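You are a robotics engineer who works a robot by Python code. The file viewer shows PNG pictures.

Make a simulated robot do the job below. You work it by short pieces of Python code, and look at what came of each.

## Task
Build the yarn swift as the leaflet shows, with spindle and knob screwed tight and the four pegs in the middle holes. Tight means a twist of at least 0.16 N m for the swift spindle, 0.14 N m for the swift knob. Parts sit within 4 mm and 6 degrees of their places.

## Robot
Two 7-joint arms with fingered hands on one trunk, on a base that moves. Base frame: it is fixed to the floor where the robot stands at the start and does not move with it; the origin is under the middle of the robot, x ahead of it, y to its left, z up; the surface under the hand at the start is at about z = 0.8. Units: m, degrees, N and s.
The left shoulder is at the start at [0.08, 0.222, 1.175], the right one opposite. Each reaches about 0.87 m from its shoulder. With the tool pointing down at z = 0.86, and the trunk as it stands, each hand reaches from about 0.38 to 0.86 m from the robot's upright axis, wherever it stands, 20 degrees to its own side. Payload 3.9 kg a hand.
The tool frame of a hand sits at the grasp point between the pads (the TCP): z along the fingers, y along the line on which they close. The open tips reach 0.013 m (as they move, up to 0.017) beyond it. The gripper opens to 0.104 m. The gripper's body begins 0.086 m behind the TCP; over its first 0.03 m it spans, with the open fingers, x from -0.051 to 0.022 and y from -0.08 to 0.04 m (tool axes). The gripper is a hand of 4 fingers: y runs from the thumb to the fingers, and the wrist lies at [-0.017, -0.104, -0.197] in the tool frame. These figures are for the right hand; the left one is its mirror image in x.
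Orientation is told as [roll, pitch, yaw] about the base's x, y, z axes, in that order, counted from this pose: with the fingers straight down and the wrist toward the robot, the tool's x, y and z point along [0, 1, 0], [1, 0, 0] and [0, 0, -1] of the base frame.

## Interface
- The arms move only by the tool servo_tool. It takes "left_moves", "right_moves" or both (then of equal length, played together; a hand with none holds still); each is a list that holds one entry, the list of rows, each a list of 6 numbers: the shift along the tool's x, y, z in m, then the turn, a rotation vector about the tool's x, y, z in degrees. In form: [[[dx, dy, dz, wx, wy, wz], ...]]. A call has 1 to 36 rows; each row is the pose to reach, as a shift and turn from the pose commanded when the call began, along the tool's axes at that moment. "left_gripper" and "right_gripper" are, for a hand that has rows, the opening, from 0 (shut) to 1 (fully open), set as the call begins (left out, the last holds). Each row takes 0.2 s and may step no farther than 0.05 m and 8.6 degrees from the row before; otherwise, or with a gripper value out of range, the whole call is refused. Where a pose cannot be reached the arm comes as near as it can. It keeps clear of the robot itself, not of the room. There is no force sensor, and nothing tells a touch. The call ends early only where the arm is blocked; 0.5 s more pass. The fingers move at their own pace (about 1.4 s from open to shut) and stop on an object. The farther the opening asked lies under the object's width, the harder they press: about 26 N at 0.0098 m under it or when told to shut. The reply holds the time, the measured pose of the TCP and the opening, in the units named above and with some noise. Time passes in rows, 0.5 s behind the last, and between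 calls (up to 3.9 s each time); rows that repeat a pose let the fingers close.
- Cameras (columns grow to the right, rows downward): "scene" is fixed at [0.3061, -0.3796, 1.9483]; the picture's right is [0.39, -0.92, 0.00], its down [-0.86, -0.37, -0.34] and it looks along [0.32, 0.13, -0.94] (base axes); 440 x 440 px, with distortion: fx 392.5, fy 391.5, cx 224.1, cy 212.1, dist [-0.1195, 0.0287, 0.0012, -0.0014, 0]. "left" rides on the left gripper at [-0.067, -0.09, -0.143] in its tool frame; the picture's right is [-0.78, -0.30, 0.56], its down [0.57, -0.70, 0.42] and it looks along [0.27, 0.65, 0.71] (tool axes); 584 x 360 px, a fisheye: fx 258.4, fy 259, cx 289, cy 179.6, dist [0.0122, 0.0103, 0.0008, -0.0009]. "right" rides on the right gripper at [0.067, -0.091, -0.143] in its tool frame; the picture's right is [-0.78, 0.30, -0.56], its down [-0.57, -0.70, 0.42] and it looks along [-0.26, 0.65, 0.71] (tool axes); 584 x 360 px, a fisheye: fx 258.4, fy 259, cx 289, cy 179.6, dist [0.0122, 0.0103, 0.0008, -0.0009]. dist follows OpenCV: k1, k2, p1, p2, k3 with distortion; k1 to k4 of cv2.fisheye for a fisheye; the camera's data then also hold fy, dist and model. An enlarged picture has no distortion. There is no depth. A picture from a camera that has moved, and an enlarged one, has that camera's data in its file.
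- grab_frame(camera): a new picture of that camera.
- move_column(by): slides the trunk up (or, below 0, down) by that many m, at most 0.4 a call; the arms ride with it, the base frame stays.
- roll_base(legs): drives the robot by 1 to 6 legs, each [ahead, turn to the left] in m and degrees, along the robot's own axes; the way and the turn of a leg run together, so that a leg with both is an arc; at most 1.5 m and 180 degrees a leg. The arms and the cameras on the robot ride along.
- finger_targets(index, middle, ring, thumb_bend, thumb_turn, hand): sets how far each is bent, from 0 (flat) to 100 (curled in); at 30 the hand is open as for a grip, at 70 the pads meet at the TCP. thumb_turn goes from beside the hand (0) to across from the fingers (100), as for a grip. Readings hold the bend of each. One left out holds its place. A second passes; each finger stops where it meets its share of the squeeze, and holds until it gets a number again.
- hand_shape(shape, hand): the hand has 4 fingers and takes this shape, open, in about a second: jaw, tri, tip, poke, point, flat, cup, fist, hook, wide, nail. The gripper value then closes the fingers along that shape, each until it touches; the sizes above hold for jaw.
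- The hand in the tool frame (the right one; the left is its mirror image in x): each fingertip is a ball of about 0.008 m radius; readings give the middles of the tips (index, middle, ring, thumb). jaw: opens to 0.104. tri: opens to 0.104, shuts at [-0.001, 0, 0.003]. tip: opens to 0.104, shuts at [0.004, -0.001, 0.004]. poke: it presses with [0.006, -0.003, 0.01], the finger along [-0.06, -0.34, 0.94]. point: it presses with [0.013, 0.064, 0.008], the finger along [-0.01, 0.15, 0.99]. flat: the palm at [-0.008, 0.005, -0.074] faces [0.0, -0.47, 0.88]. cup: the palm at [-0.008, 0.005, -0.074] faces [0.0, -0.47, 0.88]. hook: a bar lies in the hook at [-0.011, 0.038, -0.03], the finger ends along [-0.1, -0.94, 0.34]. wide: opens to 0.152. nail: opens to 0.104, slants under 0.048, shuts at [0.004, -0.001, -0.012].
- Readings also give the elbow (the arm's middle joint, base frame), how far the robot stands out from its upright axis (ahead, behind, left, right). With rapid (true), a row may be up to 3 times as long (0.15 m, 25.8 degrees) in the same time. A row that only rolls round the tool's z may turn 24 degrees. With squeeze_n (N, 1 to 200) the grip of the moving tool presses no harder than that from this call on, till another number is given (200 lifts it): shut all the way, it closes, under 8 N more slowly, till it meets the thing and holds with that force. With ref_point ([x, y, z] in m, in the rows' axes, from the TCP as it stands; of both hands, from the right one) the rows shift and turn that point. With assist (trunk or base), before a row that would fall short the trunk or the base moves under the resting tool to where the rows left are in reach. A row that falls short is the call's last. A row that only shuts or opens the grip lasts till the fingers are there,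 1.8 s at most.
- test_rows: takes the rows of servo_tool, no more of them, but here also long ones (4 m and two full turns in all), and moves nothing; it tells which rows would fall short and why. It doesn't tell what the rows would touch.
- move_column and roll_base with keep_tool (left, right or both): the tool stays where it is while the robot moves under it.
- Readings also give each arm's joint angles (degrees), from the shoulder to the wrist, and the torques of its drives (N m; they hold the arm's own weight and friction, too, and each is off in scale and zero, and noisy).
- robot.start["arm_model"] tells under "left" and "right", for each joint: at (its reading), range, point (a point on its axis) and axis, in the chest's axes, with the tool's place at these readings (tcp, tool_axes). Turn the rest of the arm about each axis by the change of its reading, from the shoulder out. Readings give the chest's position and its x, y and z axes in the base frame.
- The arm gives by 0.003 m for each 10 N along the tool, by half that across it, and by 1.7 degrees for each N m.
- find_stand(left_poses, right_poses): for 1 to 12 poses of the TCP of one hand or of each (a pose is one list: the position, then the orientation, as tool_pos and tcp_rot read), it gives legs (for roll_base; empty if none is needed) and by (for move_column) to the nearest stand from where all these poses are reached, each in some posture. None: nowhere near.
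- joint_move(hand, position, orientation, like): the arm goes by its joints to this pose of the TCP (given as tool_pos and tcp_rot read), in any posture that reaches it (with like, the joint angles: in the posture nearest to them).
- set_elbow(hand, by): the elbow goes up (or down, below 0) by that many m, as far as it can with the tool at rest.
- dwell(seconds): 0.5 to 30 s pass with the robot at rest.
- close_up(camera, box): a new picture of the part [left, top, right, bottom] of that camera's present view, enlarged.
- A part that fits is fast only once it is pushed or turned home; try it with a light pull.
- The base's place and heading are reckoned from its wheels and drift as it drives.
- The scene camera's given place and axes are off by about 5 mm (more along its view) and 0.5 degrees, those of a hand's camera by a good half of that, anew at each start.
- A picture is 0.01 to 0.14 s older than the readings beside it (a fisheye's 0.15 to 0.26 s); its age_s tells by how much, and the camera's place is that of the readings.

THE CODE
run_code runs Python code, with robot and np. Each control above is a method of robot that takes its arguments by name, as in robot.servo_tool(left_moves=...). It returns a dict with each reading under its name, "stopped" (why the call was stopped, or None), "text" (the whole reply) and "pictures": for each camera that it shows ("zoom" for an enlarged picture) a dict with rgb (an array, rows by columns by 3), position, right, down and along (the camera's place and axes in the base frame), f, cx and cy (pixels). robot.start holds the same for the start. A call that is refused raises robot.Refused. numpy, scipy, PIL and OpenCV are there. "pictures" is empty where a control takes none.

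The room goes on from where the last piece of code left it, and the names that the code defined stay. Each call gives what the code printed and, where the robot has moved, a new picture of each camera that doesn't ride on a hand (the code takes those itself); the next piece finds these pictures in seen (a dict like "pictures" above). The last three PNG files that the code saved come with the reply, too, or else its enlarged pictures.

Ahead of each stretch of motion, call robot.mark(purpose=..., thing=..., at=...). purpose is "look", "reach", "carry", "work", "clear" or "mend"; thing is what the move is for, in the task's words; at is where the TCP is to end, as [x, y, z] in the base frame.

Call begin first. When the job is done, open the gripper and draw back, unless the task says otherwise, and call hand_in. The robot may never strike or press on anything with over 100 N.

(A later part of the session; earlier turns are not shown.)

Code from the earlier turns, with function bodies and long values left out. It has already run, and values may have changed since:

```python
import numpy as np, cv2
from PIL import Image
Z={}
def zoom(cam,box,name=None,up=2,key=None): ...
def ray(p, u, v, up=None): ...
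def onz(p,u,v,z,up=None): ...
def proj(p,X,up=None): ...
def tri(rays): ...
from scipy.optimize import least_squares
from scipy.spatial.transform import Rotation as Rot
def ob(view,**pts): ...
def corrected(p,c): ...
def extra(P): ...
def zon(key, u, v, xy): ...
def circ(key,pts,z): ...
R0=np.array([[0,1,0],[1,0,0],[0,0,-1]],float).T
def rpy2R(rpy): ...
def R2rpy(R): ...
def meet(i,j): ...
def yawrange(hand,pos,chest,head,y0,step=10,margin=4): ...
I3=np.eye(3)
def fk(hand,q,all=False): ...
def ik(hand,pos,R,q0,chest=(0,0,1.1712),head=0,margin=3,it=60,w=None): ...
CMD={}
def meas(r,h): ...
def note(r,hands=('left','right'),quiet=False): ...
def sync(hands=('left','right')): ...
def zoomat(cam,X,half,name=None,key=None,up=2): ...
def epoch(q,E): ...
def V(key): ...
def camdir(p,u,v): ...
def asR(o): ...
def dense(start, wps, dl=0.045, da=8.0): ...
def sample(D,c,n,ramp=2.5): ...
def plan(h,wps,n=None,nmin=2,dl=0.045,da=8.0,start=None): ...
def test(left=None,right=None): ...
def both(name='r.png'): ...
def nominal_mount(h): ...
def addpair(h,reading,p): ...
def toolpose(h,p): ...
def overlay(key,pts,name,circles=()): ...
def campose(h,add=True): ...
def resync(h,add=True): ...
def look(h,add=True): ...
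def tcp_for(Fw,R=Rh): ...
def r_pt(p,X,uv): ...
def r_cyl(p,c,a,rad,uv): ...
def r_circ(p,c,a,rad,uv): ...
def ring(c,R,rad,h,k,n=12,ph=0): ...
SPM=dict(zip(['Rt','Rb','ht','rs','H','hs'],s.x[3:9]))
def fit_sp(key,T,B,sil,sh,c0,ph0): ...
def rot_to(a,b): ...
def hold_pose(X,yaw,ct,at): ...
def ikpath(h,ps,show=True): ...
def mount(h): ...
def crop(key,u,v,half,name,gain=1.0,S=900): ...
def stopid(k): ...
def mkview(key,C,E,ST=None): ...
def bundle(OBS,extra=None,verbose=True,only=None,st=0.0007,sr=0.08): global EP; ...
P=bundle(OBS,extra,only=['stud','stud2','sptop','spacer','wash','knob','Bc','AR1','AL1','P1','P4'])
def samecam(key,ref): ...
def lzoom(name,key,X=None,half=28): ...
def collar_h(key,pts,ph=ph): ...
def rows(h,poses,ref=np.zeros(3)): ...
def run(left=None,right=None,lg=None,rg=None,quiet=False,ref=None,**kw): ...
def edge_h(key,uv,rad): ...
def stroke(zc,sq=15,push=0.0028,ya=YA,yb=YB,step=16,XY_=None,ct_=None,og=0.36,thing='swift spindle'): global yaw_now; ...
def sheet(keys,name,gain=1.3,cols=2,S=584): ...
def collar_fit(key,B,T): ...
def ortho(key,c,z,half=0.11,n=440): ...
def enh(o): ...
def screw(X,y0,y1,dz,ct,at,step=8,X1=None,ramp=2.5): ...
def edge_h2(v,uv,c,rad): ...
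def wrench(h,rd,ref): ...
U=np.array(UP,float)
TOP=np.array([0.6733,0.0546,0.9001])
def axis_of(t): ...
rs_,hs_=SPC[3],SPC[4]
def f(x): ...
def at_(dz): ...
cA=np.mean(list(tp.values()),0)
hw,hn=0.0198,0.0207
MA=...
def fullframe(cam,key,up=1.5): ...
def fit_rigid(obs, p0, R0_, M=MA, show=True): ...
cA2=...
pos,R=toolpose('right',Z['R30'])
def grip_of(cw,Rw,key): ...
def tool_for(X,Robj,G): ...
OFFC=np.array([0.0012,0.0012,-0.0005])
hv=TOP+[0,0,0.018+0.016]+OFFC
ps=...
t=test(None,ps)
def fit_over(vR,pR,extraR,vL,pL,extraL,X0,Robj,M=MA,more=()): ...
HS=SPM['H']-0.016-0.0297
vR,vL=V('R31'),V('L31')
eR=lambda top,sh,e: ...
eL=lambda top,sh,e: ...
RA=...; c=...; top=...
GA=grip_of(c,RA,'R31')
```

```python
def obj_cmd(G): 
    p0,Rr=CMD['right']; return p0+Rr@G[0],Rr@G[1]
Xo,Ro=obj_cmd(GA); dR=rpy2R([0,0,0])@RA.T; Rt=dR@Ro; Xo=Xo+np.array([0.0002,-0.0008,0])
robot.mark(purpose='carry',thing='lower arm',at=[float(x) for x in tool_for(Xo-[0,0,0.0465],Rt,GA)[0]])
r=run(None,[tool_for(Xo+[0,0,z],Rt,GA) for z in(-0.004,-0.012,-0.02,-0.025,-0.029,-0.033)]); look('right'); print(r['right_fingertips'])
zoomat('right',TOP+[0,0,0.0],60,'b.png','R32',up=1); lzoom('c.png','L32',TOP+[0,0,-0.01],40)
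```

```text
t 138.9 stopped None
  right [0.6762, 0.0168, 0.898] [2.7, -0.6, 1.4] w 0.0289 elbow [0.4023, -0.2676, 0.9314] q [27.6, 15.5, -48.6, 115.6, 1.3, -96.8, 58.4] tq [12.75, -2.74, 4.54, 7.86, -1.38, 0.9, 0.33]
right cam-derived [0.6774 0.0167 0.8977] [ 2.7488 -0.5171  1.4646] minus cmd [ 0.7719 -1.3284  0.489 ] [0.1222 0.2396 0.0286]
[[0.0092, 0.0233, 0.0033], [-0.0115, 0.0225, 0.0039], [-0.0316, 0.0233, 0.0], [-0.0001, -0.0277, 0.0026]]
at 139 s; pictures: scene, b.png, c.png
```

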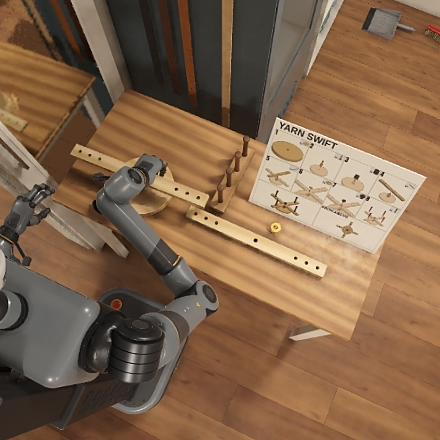

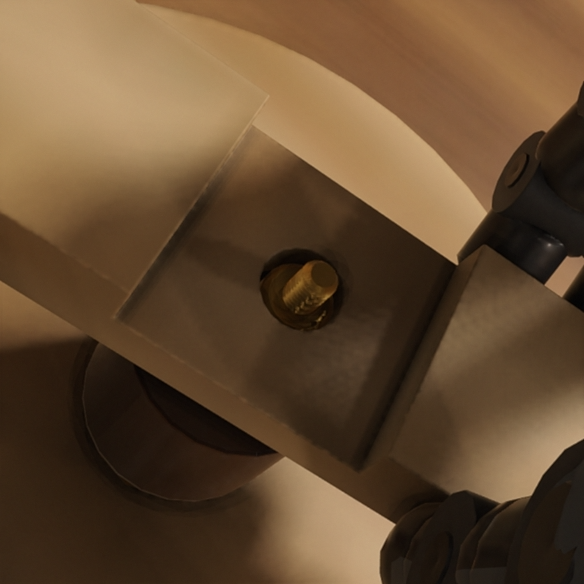

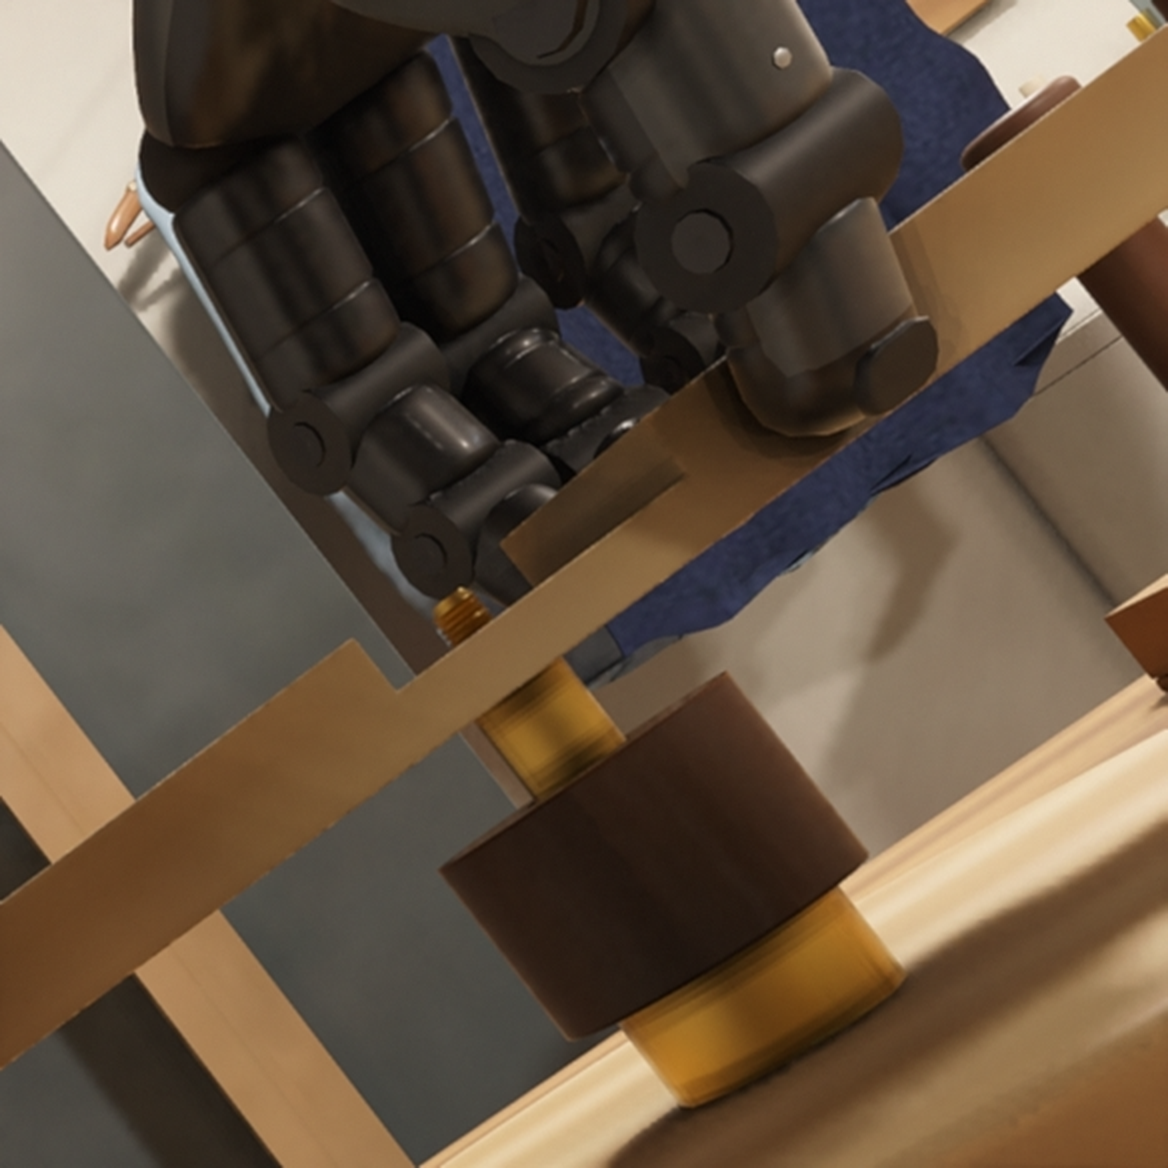

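```python
r=run(None,[tool_for(Xo+[-0.0004,0,z],Rt,GA) for z in(-0.038,-0.043,-0.0465)]); look('right')
lzoom('c.png','L33',TOP+[0,0,-0.02],40)
Bc=P['Bc'].copy(); dB=P['BL1']-P['BR1']; yB=np.degrees(np.arctan2(dB[1],dB[0]))-90
gB=Bc+rpy2R([0,0,yB])@np.array([-0.046,0,0])+[0.0012,0.0015,0]; gB[2]=0.8135
p0,Rr=CMD['right']
ps=[CMD['right']]+plan('right',[(p0+[0,0,0.04],[1,0,1]),([0.655,-0.10,0.955],0),(gB+[0,0.05,0.11],yB),(gB+[0,0,0.065],yB),(gB+[0,0,0.035],yB)])
t=test(None,ps)
if 'every row is in reach' in t['text'] and not r['stopped']:
    robot.mark(purpose='reach',thing='upper arm',at=[float(x) for x in ps[-1][0]])
    r=run(None,ps+[ps[-1]],rg=0.47); look('right'); print(r['right_fingertips'])
    zoomat('right',Bc+[0.02,-0.015,0],85,'b.png','R34'); zoom('scene',[60,120,230,240],'a.png',key='S34')
```

```text
t 139.8 stopped None
  right [0.6757, 0.0176, 0.8857] [2.7, -0.7, 1.4] w 0.0289 elbow [0.3955, -0.2706, 0.9289] q [26.5, 15.9, -49.3, 114.8, 0.5, -94.9, 58.7] tq [11.77, -2.53, 4.47, 7.42, -1.12, 0.73, 0.23]
right cam-derived [0.6768 0.0167 0.8854] [ 2.697  -0.7121  1.4326] minus cmd [ 0.5357 -1.3003  1.7583] [ 0.0755  0.0433 -0.0039]
TEST every row is in reach
right fingertips at the last pose, as now bent (base frame): [[0.668, -0.379, 0.844], [0.668, -0.399, 0.844], [0.667, -0.419, 0.847], [0.617, -0.386, 0.845]]
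t 144.0 stopped None
  right [0.6448, -0.3874, 0.8458] [0.1, 0.1, -1.8] w 0.0486 elbow [0.207, -0.3868, 0.9327] q [-11.4, 33.2, 7.0, 125.0, 29.4, -75.6, 12.3] tq [6.8, 5.86, 4.77, 7.58, -0.88, 0.86, 0.24]
right cam-derived [ 0.644  -0.3866  0.8478] [ 0.1345  0.0325 -1.6341] minus cmd [-1.5004 -0.0578 -0.7085] [0.1355 0.0282 0.3248]
[[0.0103, 0.0321, 0.0044], [-0.0113, 0.0315, 0.0038], [-0.0322, 0.0321, 0.0013], [0.0008, -0.0327, 0.0035]]
at 144 s; pictures: scene, c.png, b.png, a.png
```

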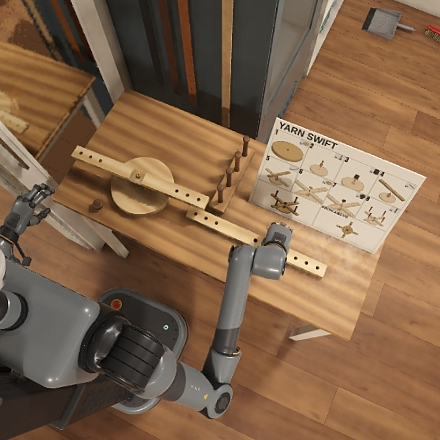

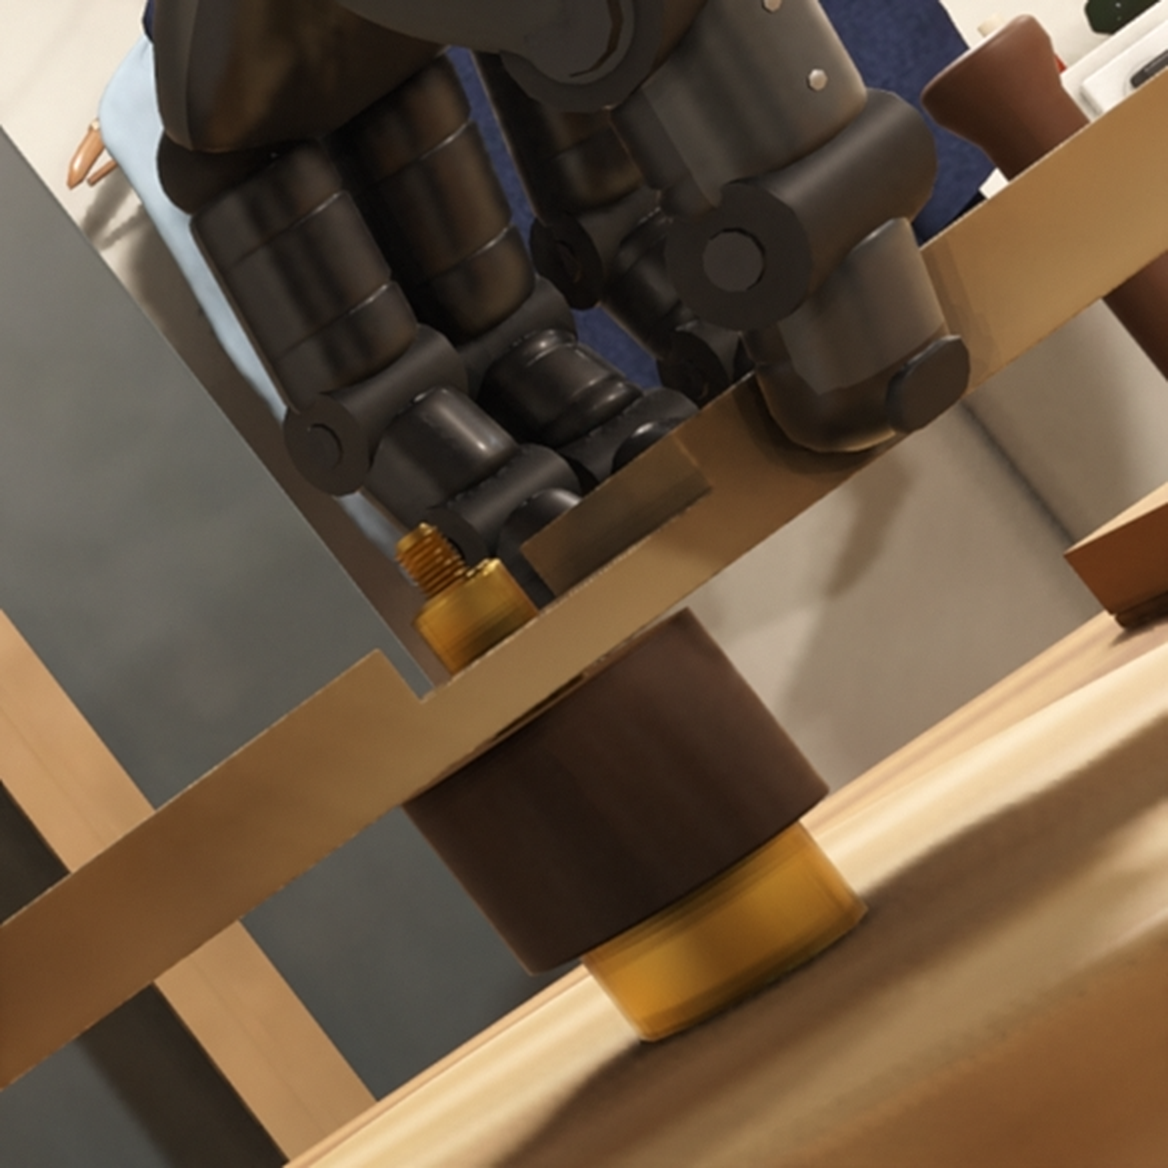

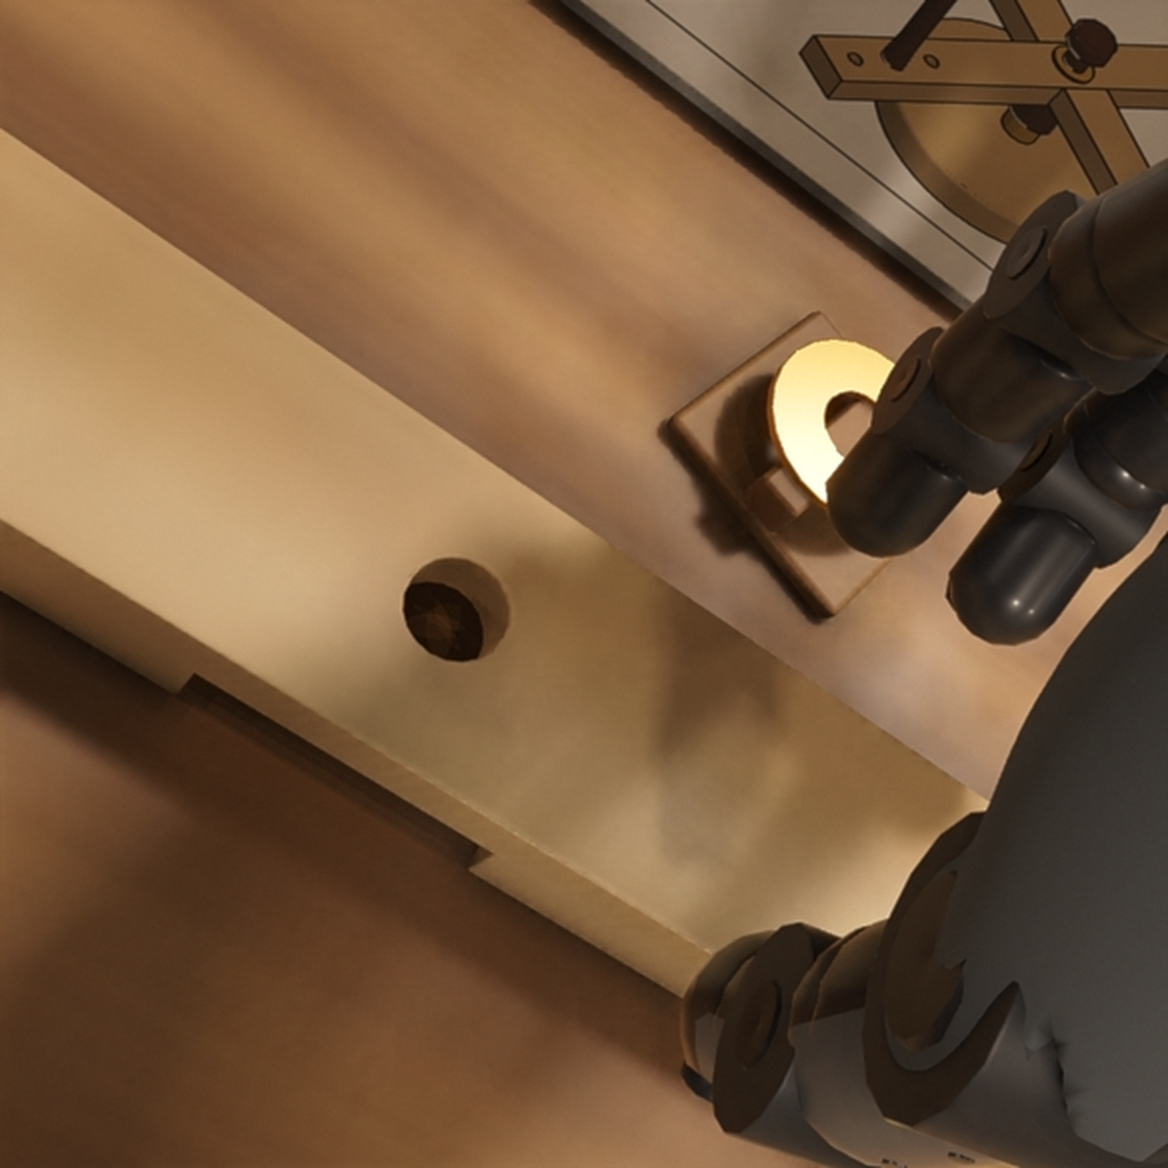

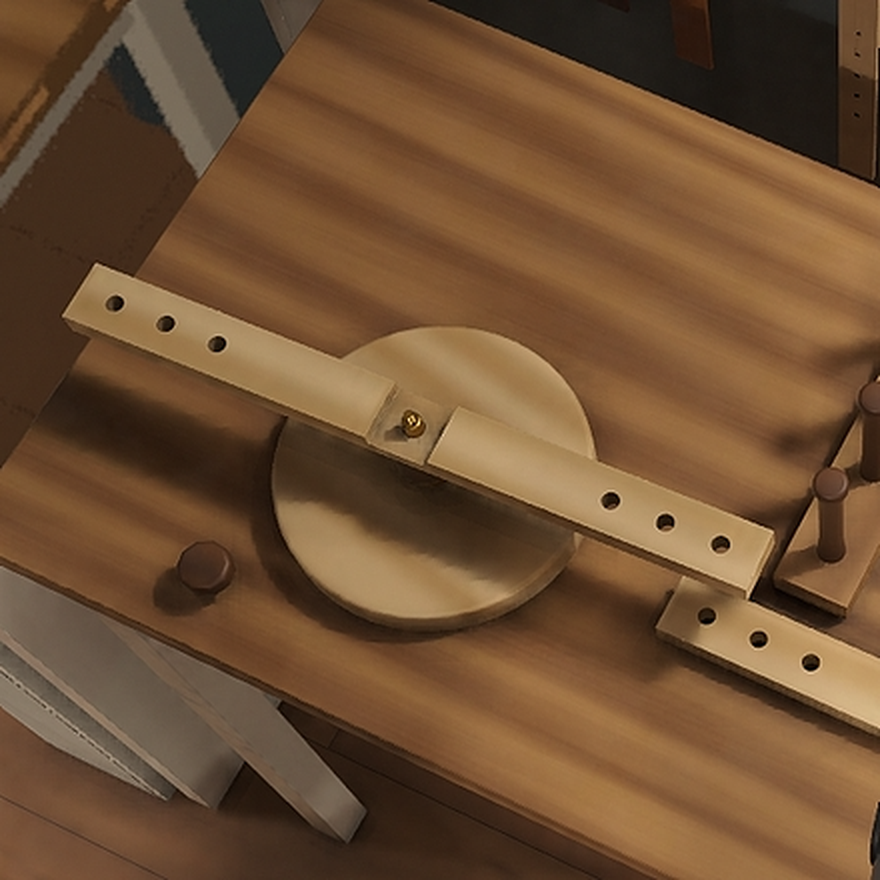

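```python
v=V('R34'); pos,R=toolpose('right',Z['R34'])
T=lambda uv,z: R.T@(onz(v,*uv,z)-pos)
print('hole',T((456,609),0.8169),'near',T((0,520),0.8169),T((710,950),0.8169),'far',T((0,128),0.8169),T((988,800),0.8169))
print('stand corner',T((832,617),0.800),T((670,420),0.801),'rib',T((795,515),0.8105),T((765,480),0.8105),'washer edge',T((800,478),0.812))
print('A ends',[onz(V('S34'),*uv,0.889) for uv in[(115,302),(721,544),(411,420)]])
```

```text
hole [0.0459 0.0001 0.031 ] near [ 0.0914 -0.0195  0.0311] [-0.0017 -0.0196  0.0309] far [0.1205 0.0203 0.0312] [-0.0324  0.0196  0.0308]
stand corner [-0.0063  0.0416  0.0478] [0.0312 0.0538 0.0468] rib [0.0096 0.0457 0.0373] [0.0161 0.0478 0.0373] washer edge [0.0118 0.0508 0.0358]
A ends [array([0.6732, 0.2564, 0.889 ]), array([ 0.6739, -0.1461,  0.889 ]), array([0.6737, 0.0553, 0.889 ])]
at 144 s; pictures: none, as the robot has not moved
```

```python
p0,Rr=CMD['right']; Rn=rpy2R([0,0,yB-0.3])
g=(p0+Rr@np.array([0.0,-0.0008,0.0345]),Rn)
robot.mark(purpose='reach',thing='upper arm',at=[float(x) for x in g[0]])
run(None,plan('right',[g],n=5),quiet=True)
r=run(None,[g],rg=0,squeeze_n=26); print(r['right_fingertips'])
GB=(np.array([0.046,-0.001,-0.001]),Rot.from_rotvec(np.radians([0.3,-2.6,1.0])).as_matrix())
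hv=TOP+[0,0,0.018+0.016]+OFFC
wp=[(g[0]+[0,0,0.018],Rn),tool_for([0.60,-0.355,0.846],-2,GB),tool_for([0.585,-0.35,0.89],0,GB),tool_for([0.595,-0.27,0.955],4,GB),tool_for([0.635,-0.08,0.97],32,GB),tool_for([0.668,0.035,0.96],76,GB),tool_for(hv+[0,0,0.008],90,GB),tool_for(hv,90,GB)]
ps=plan('right',wp,dl=0.035,da=7); print(len(ps))
def boxpts(p,R,G,n=24):
    return np.array([p+R@(G[0]+G[1]@np.array([x,y,z])) for x in np.linspace(-.2252,.2252,n) for y in(-hw,hw) for z in(0,0.018)])
def d_box(Q,lo,hi): return np.linalg.norm(np.maximum(0,np.maximum(np.array(lo)-Q,Q-np.array(hi))),axis=1).min()
def d_leaf(Q):
    n=np.array([-0.2639,0,0.1545]);n/=np.linalg.norm(n); d=(Q-[0.7589,0,0.80])@n; dy=np.maximum(0,Q[:,1]+0.272); return np.hypot(np.maximum(d,0),dy).min()
for p_,R_ in ps:
    Q=boxpts(p_,R_,GB); print(np.round(p_,3),round(R2rpy(R_)[2]),'A %.3f'%d_box(Q,[0.653,-0.171,0.871],[0.694,0.281,0.90]),'pegs %.3f'%d_box(Q,[0.709,-0.215,0.8],[0.91,-0.184,0.924]),'leaf %.3f'%d_leaf(Q),'lefthand %.3f'%d_box(Q,[0.3,0.2,0.8],[0.545,0.34,0.96]))
t=test(None,ps)
```

```text
t 146.4 stopped None
  right [0.6439, -0.3868, 0.8133] [0.0, 0.1, -2.3] w 0.033 elbow [0.1979, -0.3767, 0.9269] q [-13.0, 31.4, 4.6, 121.8, 26.5, -70.7, 11.7] tq [6.84, 5.84, 5.2, 7.93, -0.9, 1.09, 0.22]
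[[0.0092, 0.0238, 0.0044], [-0.0112, 0.0233, 0.0039], [-0.0317, 0.0239, 0.0005], [-0.0002, -0.0269, 0.0031]]
23
[ 0.645 -0.387  0.824] -2 A 0.054 pegs 0.035 leaf 0.079 lefthand 0.328
[ 0.632 -0.391  0.837] -2 A 0.038 pegs 0.048 leaf 0.098 lefthand 0.329
[ 0.6   -0.401  0.843] -1 A 0.036 pegs 0.084 leaf 0.132 lefthand 0.332
[ 0.588 -0.398  0.876] 0 A 0.045 pegs 0.101 leaf 0.162 lefthand 0.327
[ 0.588 -0.385  0.907] 2 A 0.050 pegs 0.106 leaf 0.176 lefthand 0.315
[ 0.592 -0.36   0.931] 3 A 0.052 pegs 0.104 leaf 0.182 lefthand 0.290
[ 0.597 -0.329  0.948] 4 A 0.057 pegs 0.100 leaf 0.182 lefthand 0.260
[ 0.604 -0.296  0.955] 7 A 0.059 pegs 0.095 leaf 0.174 lefthand 0.229
[ 0.614 -0.263  0.959] 10 A 0.057 pegs 0.086 leaf 0.158 lefthand 0.197
[ 0.624 -0.229  0.962] 14 A 0.053 pegs 0.072 leaf 0.140 lefthand 0.165
[ 0.634 -0.196  0.964] 19 A 0.050 pegs 0.053 leaf 0.120 lefthand 0.135
[ 0.646 -0.163  0.966] 25 A 0.051 pegs 0.034 leaf 0.098 lefthand 0.108
[ 0.657 -0.13   0.967] 31 A 0.052 pegs 0.028 leaf 0.075 lefthand 0.085
[ 0.668 -0.098  0.967] 37 A 0.052 pegs 0.028 leaf 0.065 lefthand 0.069
[ 0.678 -0.071  0.966] 44 A 0.051 pegs 0.027 leaf 0.077 lefthand 0.062
[ 0.687 -0.047  0.965] 51 A 0.050 pegs 0.027 leaf 0.098 lefthand 0.061
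[ 0.695 -0.026  0.963] 58 A 0.048 pegs 0.050 leaf 0.132 lefthand 0.064
[ 0.703 -0.005  0.961] 65 A 0.046 pegs 0.085 leaf 0.169 lefthand 0.072
[0.709 0.014 0.959] 72 A 0.044 pegs 0.121 leaf 0.208 lefthand 0.083
[0.714 0.031 0.956] 79 A 0.041 pegs 0.159 leaf 0.246 lefthand 0.096
[0.718 0.047 0.95 ] 86 A 0.035 pegs 0.196 leaf 0.283 lefthand 0.113
[0.72  0.057 0.94 ] 91 A 0.025 pegs 0.220 leaf 0.308 lefthand 0.124
[0.72  0.058 0.931] 91 A 0.016 pegs 0.220 leaf 0.308 lefthand 0.124
TEST every row is in reach
right fingertips at the last pose, as now bent (base frame): [[0.71, 0.081, 0.927], [0.73, 0.081, 0.926], [0.751, 0.081, 0.928], [0.72, 0.03, 0.927]]
at 146 s; pictures: scene
```

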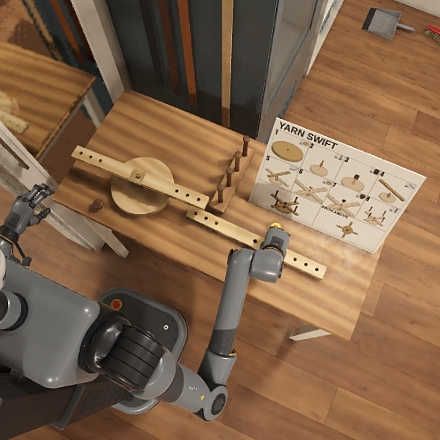

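```python
ps1=plan('right',[(g[0]+[0,0,0.02],Rn),tool_for([0.60,-0.355,0.85],-2,GB),tool_for([0.587,-0.35,0.89],0,GB)],dl=0.03)
robot.mark(purpose='carry',thing='upper arm',at=[float(x) for x in ps1[-1][0]])
r=run(None,ps1); look('right'); print(r['right_fingertips'])
zoomat('right',[0.587,-0.35,0.885],75,'b.png','R35'); fullframe('right','R35f'); Image.fromarray(Z['R35f']['rgb']).resize((1168,720),Image.LANCZOS).save('a.png'); Z['R35f']['up']=2
```

```text
t 148.1 stopped None
  right [0.5883, -0.3955, 0.8872] [2.4, -0.3, 0.9] w 0.0292 elbow [0.1611, -0.3922, 0.9478] q [-20.8, 34.2, 18.1, 135.8, 41.1, -79.0, 8.4] tq [5.88, 6.96, 5.58, 7.24, -0.62, 0.98, 0.23]
right cam-derived [ 0.5873 -0.3977  0.8869] [ 2.559  -0.3006  1.1096] minus cmd [-1.4935 -1.7771  0.0083] [-0.0386  0.0213  0.1165]
[[0.0092, 0.0238, 0.0044], [-0.0112, 0.0233, 0.0039], [-0.032, 0.0241, 0.0004], [0.0001, -0.0258, 0.0024]]
at 148 s; pictures: scene, b.png, a.png
```

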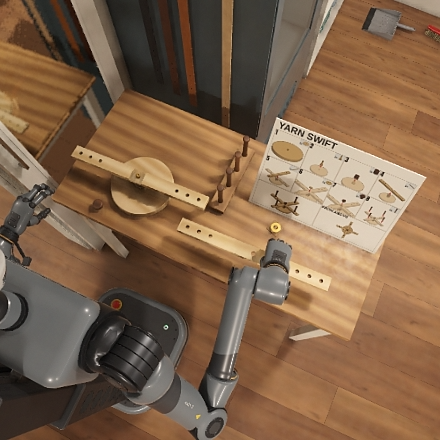

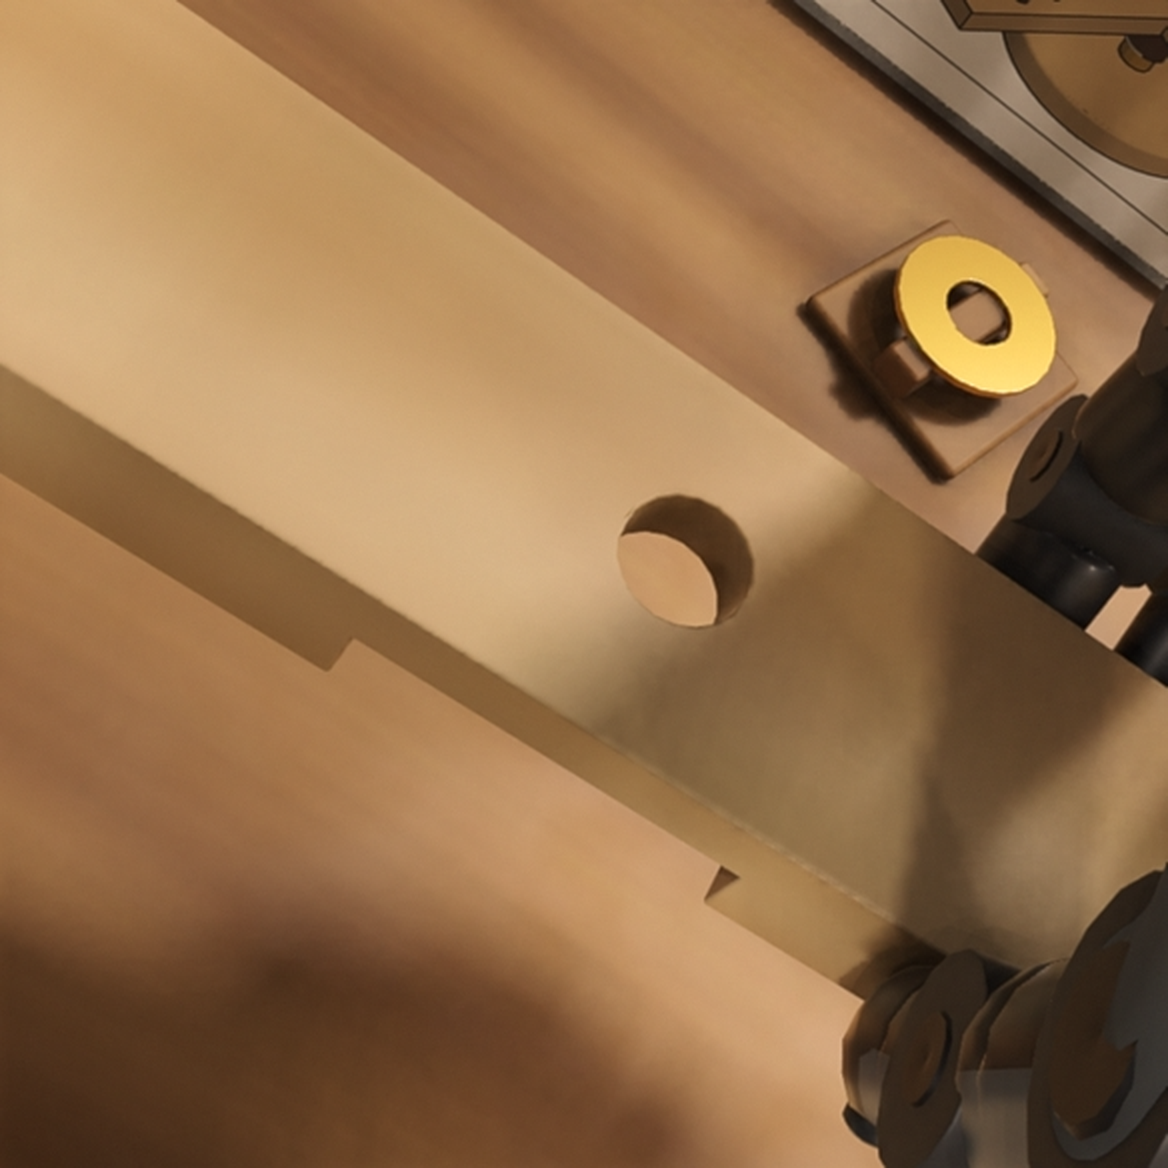

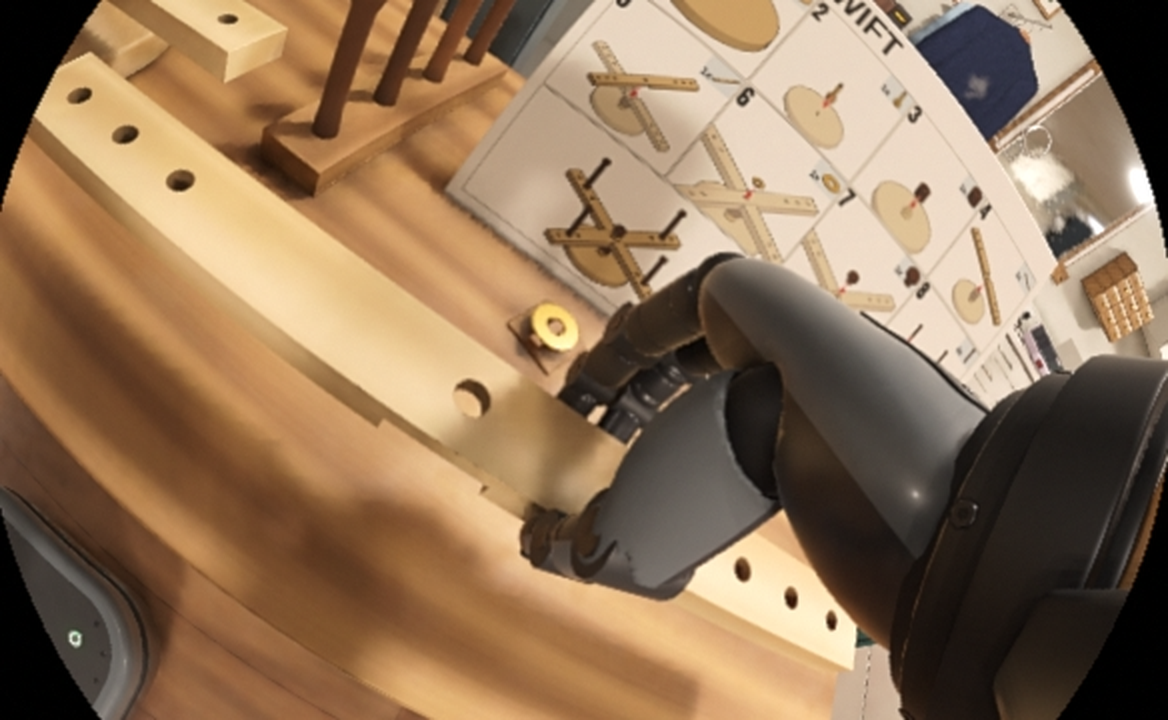

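```python
MA.update(Bnl=(hn,-hw,0.018),Bnr=(-hn,-hw,0.018),Bfl=(hn,hw,0.018),Bfr=(-hn,hw,0.018))
c,RB=fit_rigid([(V('R35'),dict(hB=(685,561),Fnl=(355,638),Bnl=(329,670),Fnr=(739,876),Bnr=(705,902)),0.15),
   (V('R35f'),dict(L1=(79,95),L2=(125,134),L3=(180,181),R3=(742,569),R2=(791,598),R1=(831,620)),0.5)],[0.587,-0.35,0.89],R0)
GB=grip_of(c,RB,'R35'); print(R2rpy(RB),GB[0],np.degrees(Rot.from_matrix(GB[1]).as_rotvec()))
wp=[tool_for([0.595,-0.27,0.96],4,GB),tool_for([0.635,-0.08,0.975],32,GB),tool_for([0.668,0.035,0.962],76,GB),tool_for(hv+[0,0,0.008],90,GB),tool_for(hv,90,GB)]
ps=plan('right',wp,dl=0.035,da=7)
print(min(d_box(boxpts(p_,R_,GB),[0.653,-0.171,0.871],[0.694,0.281,0.90]) for p_,R_ in ps[:-3]),min(d_box(boxpts(p_,R_,GB),[0.709,-0.215,0.8],[0.91,-0.184,0.924]) for p_,R_ in ps))
t=test(None,ps)
if 'every row is in reach' in t['text'] and abs(R2rpy(RB)[0])<3:
    robot.mark(purpose='carry',thing='upper arm',at=[float(x) for x in ps[-1][0]])
    r=run(None,ps+[ps[-1]]); look('right'); print(r['right_fingertips'])
    zoomat('right',TOP+[0,0,0.005],75,'b.png','R36'); fullframe('right','R36f',2); Image.fromarray(Z['R36f']['rgb']).resize((1168,720),Image.LANCZOS).save('a.png'); lzoom('c.png','L36',TOP+[0,0,0.005],40)
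```

```text
rms 0.6083121937420002 sd [0.1623 0.1162 0.2655 0.1054 0.9641 0.0787]
[ 0.5653 -1.2701  0.5128] [ 0.0446  0.0002 -0.0008] [-0.9854 -2.0018  0.5701]
0.04230578426102116 0.03121316427379681
TEST every row is in reach
right fingertips at the last pose, as now bent (base frame): [[0.709, 0.079, 0.927], [0.729, 0.079, 0.926], [0.75, 0.079, 0.93], [0.719, 0.029, 0.929]]
t 152.5 stopped None
  right [0.7192, 0.0555, 0.9309] [2.2, 0.9, 90.9] w 0.0286 elbow [0.4808, -0.2442, 1.0006] q [46.9, 13.4, -29.5, 91.3, 64.5, -91.8, -33.0] tq [17.27, 0.22, 5.97, 7.44, -0.14, 0.82, 0.33]
right cam-derived [0.7184 0.054  0.9313] [ 2.2614  0.8464 90.9512] minus cmd [-0.6028 -1.949   0.0858] [0.1254 0.2562 0.3599]
[[0.0092, 0.0238, 0.0044], [-0.0112, 0.0233, 0.0039], [-0.032, 0.0241, 0.0004], [0.0001, -0.0258, 0.0024]]
at 153 s; pictures: scene, b.png, a.png, c.png
```

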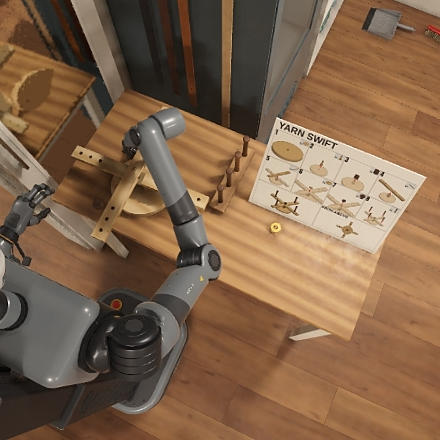

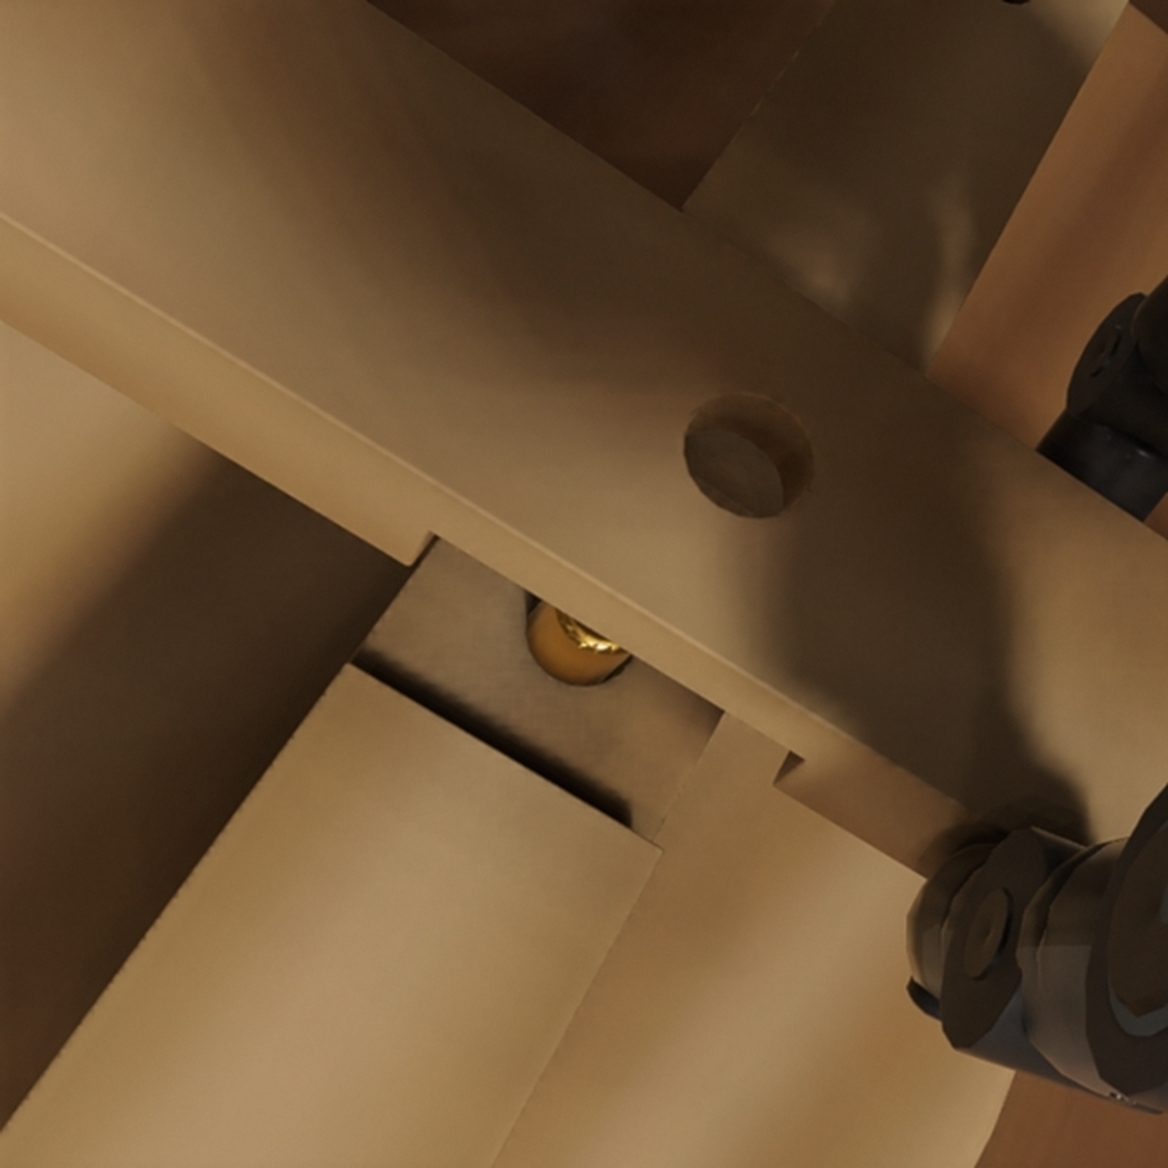

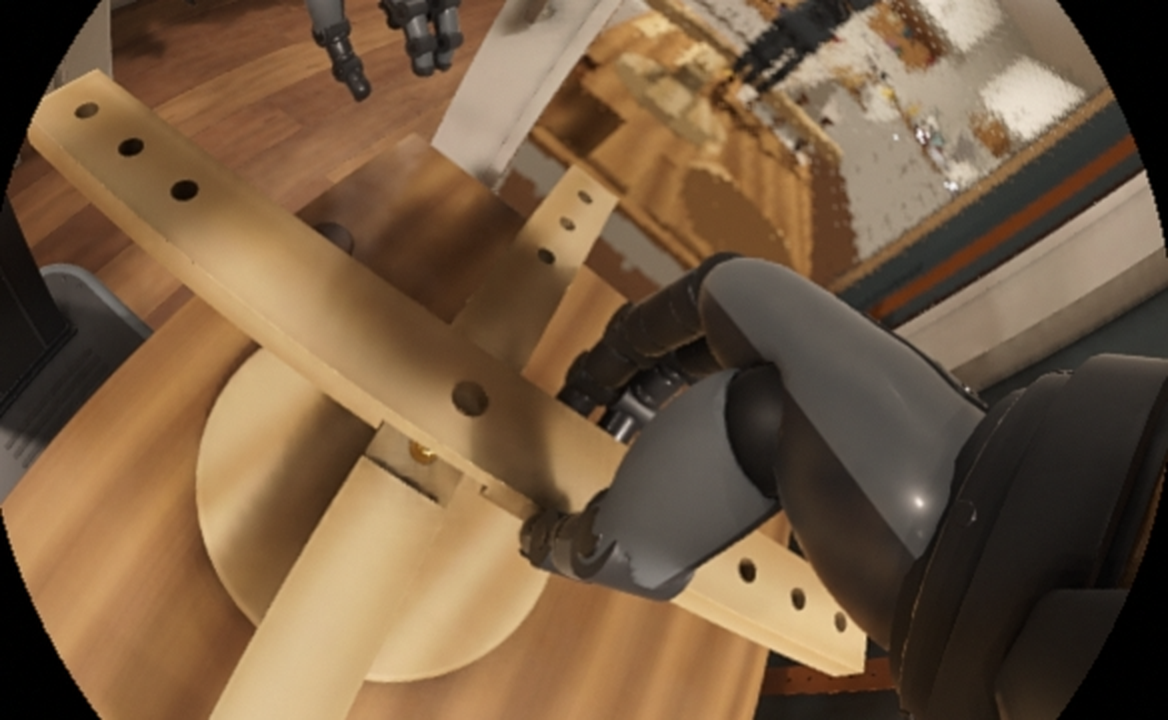

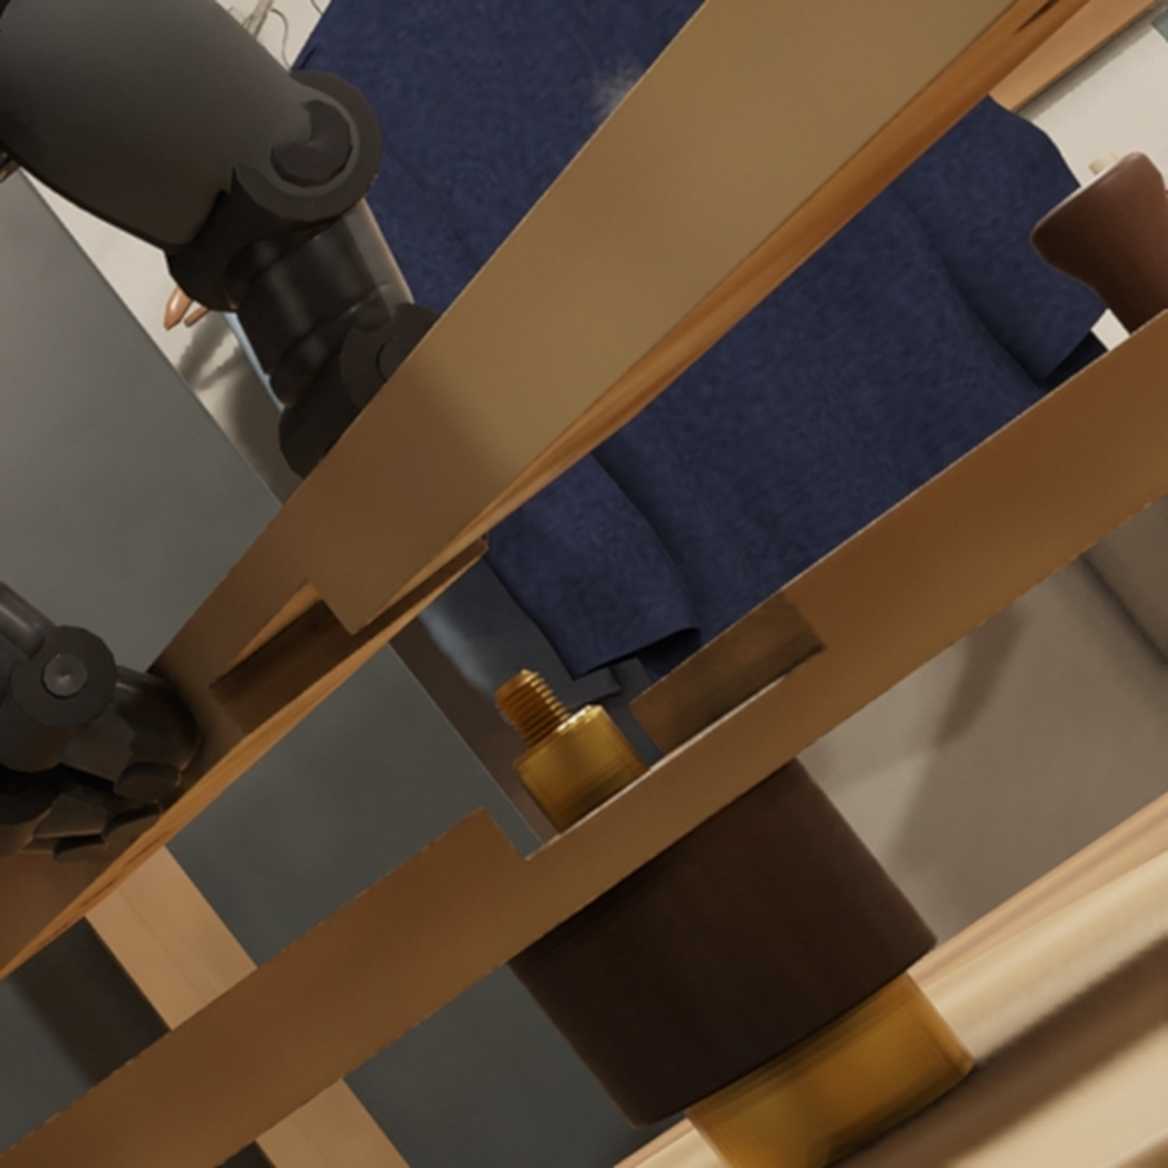

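```python
vR,vL,vF=V('R36'),V('L36'),V('R36f')
def r_line(p,c,a,uv):
    o,d=ray(p,*uv); n=np.cross(d,a); n/=np.linalg.norm(n); return [((c-o)@n)*1000]
RB0=rpy2R([0,0,90])
def f(x):
    cB=x[:3]; RB=Rot.from_rotvec(x[3:6]).as_matrix()@RB0; top=x[6:9]; dl=x[9:12]; cA=top+np.r_[x[12:14],-(HS-0.018)+x[17]]; RA=Rot.from_rotvec([x[15],x[16],x[14]]).as_matrix()@R0
    o=[]; B=lambda n: cB+RB@np.array(MA[n]); A=lambda n: cA+RA@np.array(MA[n])
    for n,uv in dict(hB=(749,455),Fnl=(432,531),Bnl=(412,567),Fnr=(804,759),Bnr=(774,784)).items(): o+=r_pt(vR,B(n),uv)
    for uv in[(0,213),(600,587)]: o+=r_line(vR,B('nl'),RB[:,0],uv)
    for uv in[(370,0),(683,210),(1036,450)]: o+=r_line(vR,B('fl'),RB[:,0],uv)
    for n,uv in dict(nr=(348,663),fr=(662,850)).items(): o+=r_pt(vR,A(n),uv)
    o+=r_line(vR,A('nr'),RA[:,0],(0,1132))+r_line(vR,A('fr'),RA[:,0],(493,1165))+r_line(vR,A('fr'),RA[:,0],(1127,5))+r_line(vR,A('fr'),RA[:,0],(928,372))
    for uv in[(528,640),(550,677),(585,685)]: o+=[0.3*e for e in r_circ(vR,np.r_[top[:2],cA[2]-0.009],U,0.006,uv)]
    for n,uv in dict(L1=(86,110),L2=(131,147),L3=(184,190),R3=(747,570),R2=(798,599),R1=(840,622)).items(): o+=[0.3*e for e in r_pt(vF,B(n),uv)]
    for n,uv in dict(L1=(585,197),L2=(567,224),L3=(546,256)).items(): o+=[0.25*e for e in r_pt(vF,A(n),uv)]
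    for n,uv in dict(Ffl=(310,581),Bfl=(353,634),Ffr=(211,686)).items(): o+=r_pt(vL,B(n)+dl,uv)
    for uv in[(700,2),(160,660)]: o+=r_line(vL,B('fl')+dl,RB[:,0],uv)
    for n,uv in dict(nl=(485,808),Fnl=(526,860),Fnr=(826,646),fr=(631,705)).items(): o+=r_pt(vL,A(n)+dl,uv)
    for uv in[(0,1160),(1160,315)]: o+=r_line(vL,A('nl')+dl,RA[:,0],uv)
    o+=r_pt(vL,top+dl,(511,680))
    return np.r_[np.array(o)/0.15,dl/0.002,x[12:14]/0.0004,x[15:17]/0.01,x[17]/0.0005]
s=least_squares(f,np.r_[hv,0,0,0,TOP,np.zeros(9)],x_scale=0.001,loss='soft_l1'); x=s.x; print(np.std(s.fun),np.round(s.fun[np.abs(s.fun)>2.5],1))
cB=x[:3]; RB=Rot.from_rotvec(x[3:6]).as_matrix()@RB0; top=x[6:9]
print('B rot',np.degrees(x[3:6]),'A rot',np.degrees([x[15],x[16],x[14]]),'A off',x[12:14]*1000,x[17]*1000,'top',top,'top - B hole ceiling',(top-(cB+RB@MA['hA']))*1000,'dl',x[9:12]*1000)
GB=grip_of(cB,RB,'R36'); print(GB[0],np.degrees(Rot.from_matrix(GB[1]).as_rotvec()))
```

```text
0.994129158928215 [-2.6  2.6]
B rot [ 0.5923 -1.8714 -0.2815] A rot [-0.0105 -0.1068  0.0641] A off [0.0623 0.6302] -0.9426403836203157 top [0.6737 0.0528 0.8984] top - B hole ceiling [ -0.287   -1.2071 -25.1301] dl [2.3621 0.3194 3.7083]
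[0.0447 0.0006 0.0006] [-1.4476 -4.1283  1.2184]
at 153 s; pictures: none, as the robot has not moved
```

```python
Xo,Ro=obj_cmd(GB); Rt=rpy2R([0,0,90.06])@RB.T@Ro; Xo=Xo+np.array([-0.0001,-0.0009,0])
robot.mark(purpose='carry',thing='upper arm',at=[float(x) for x in tool_for(Xo-[0,0,0.046],Rt,GB)[0]])
r=run(None,[tool_for(Xo+[0,0,z],Rt,GB) for z in(-0.004,-0.012,-0.02,-0.026,-0.030,-0.031)]); look('right'); print(r['right_fingertips'])
zoomat('right',TOP+[0,0,-0.005],75,'b.png','R37'); fullframe('right','R37f',2); Image.fromarray(Z['R37f']['rgb']).resize((1168,720),Image.LANCZOS).save('a.png'); lzoom('c.png','L37',TOP+[0,0,-0.005],40)
```

```text
t 154.0 stopped None
  right [0.7195, 0.0558, 0.8984] [3.9, 1.6, 90.8] w 0.029 elbow [0.478, -0.2411, 0.9951] q [45.7, 12.9, -31.0, 88.0, 64.1, -90.0, -35.0] tq [18.16, -0.76, 5.48, 7.14, -0.04, 0.76, 0.22]
right cam-derived [0.7186 0.0551 0.8982] [ 3.9767  1.5645 90.7629] minus cmd [-0.3108 -0.2493 -0.6251] [-0.0228  0.0901 -0.2096]
[[0.0092, 0.0238, 0.0044], [-0.0112, 0.0233, 0.0039], [-0.0321, 0.0237, 0.0012], [0.0001, -0.0258, 0.0024]]
at 154 s; pictures: scene, b.png, a.png, c.png
```

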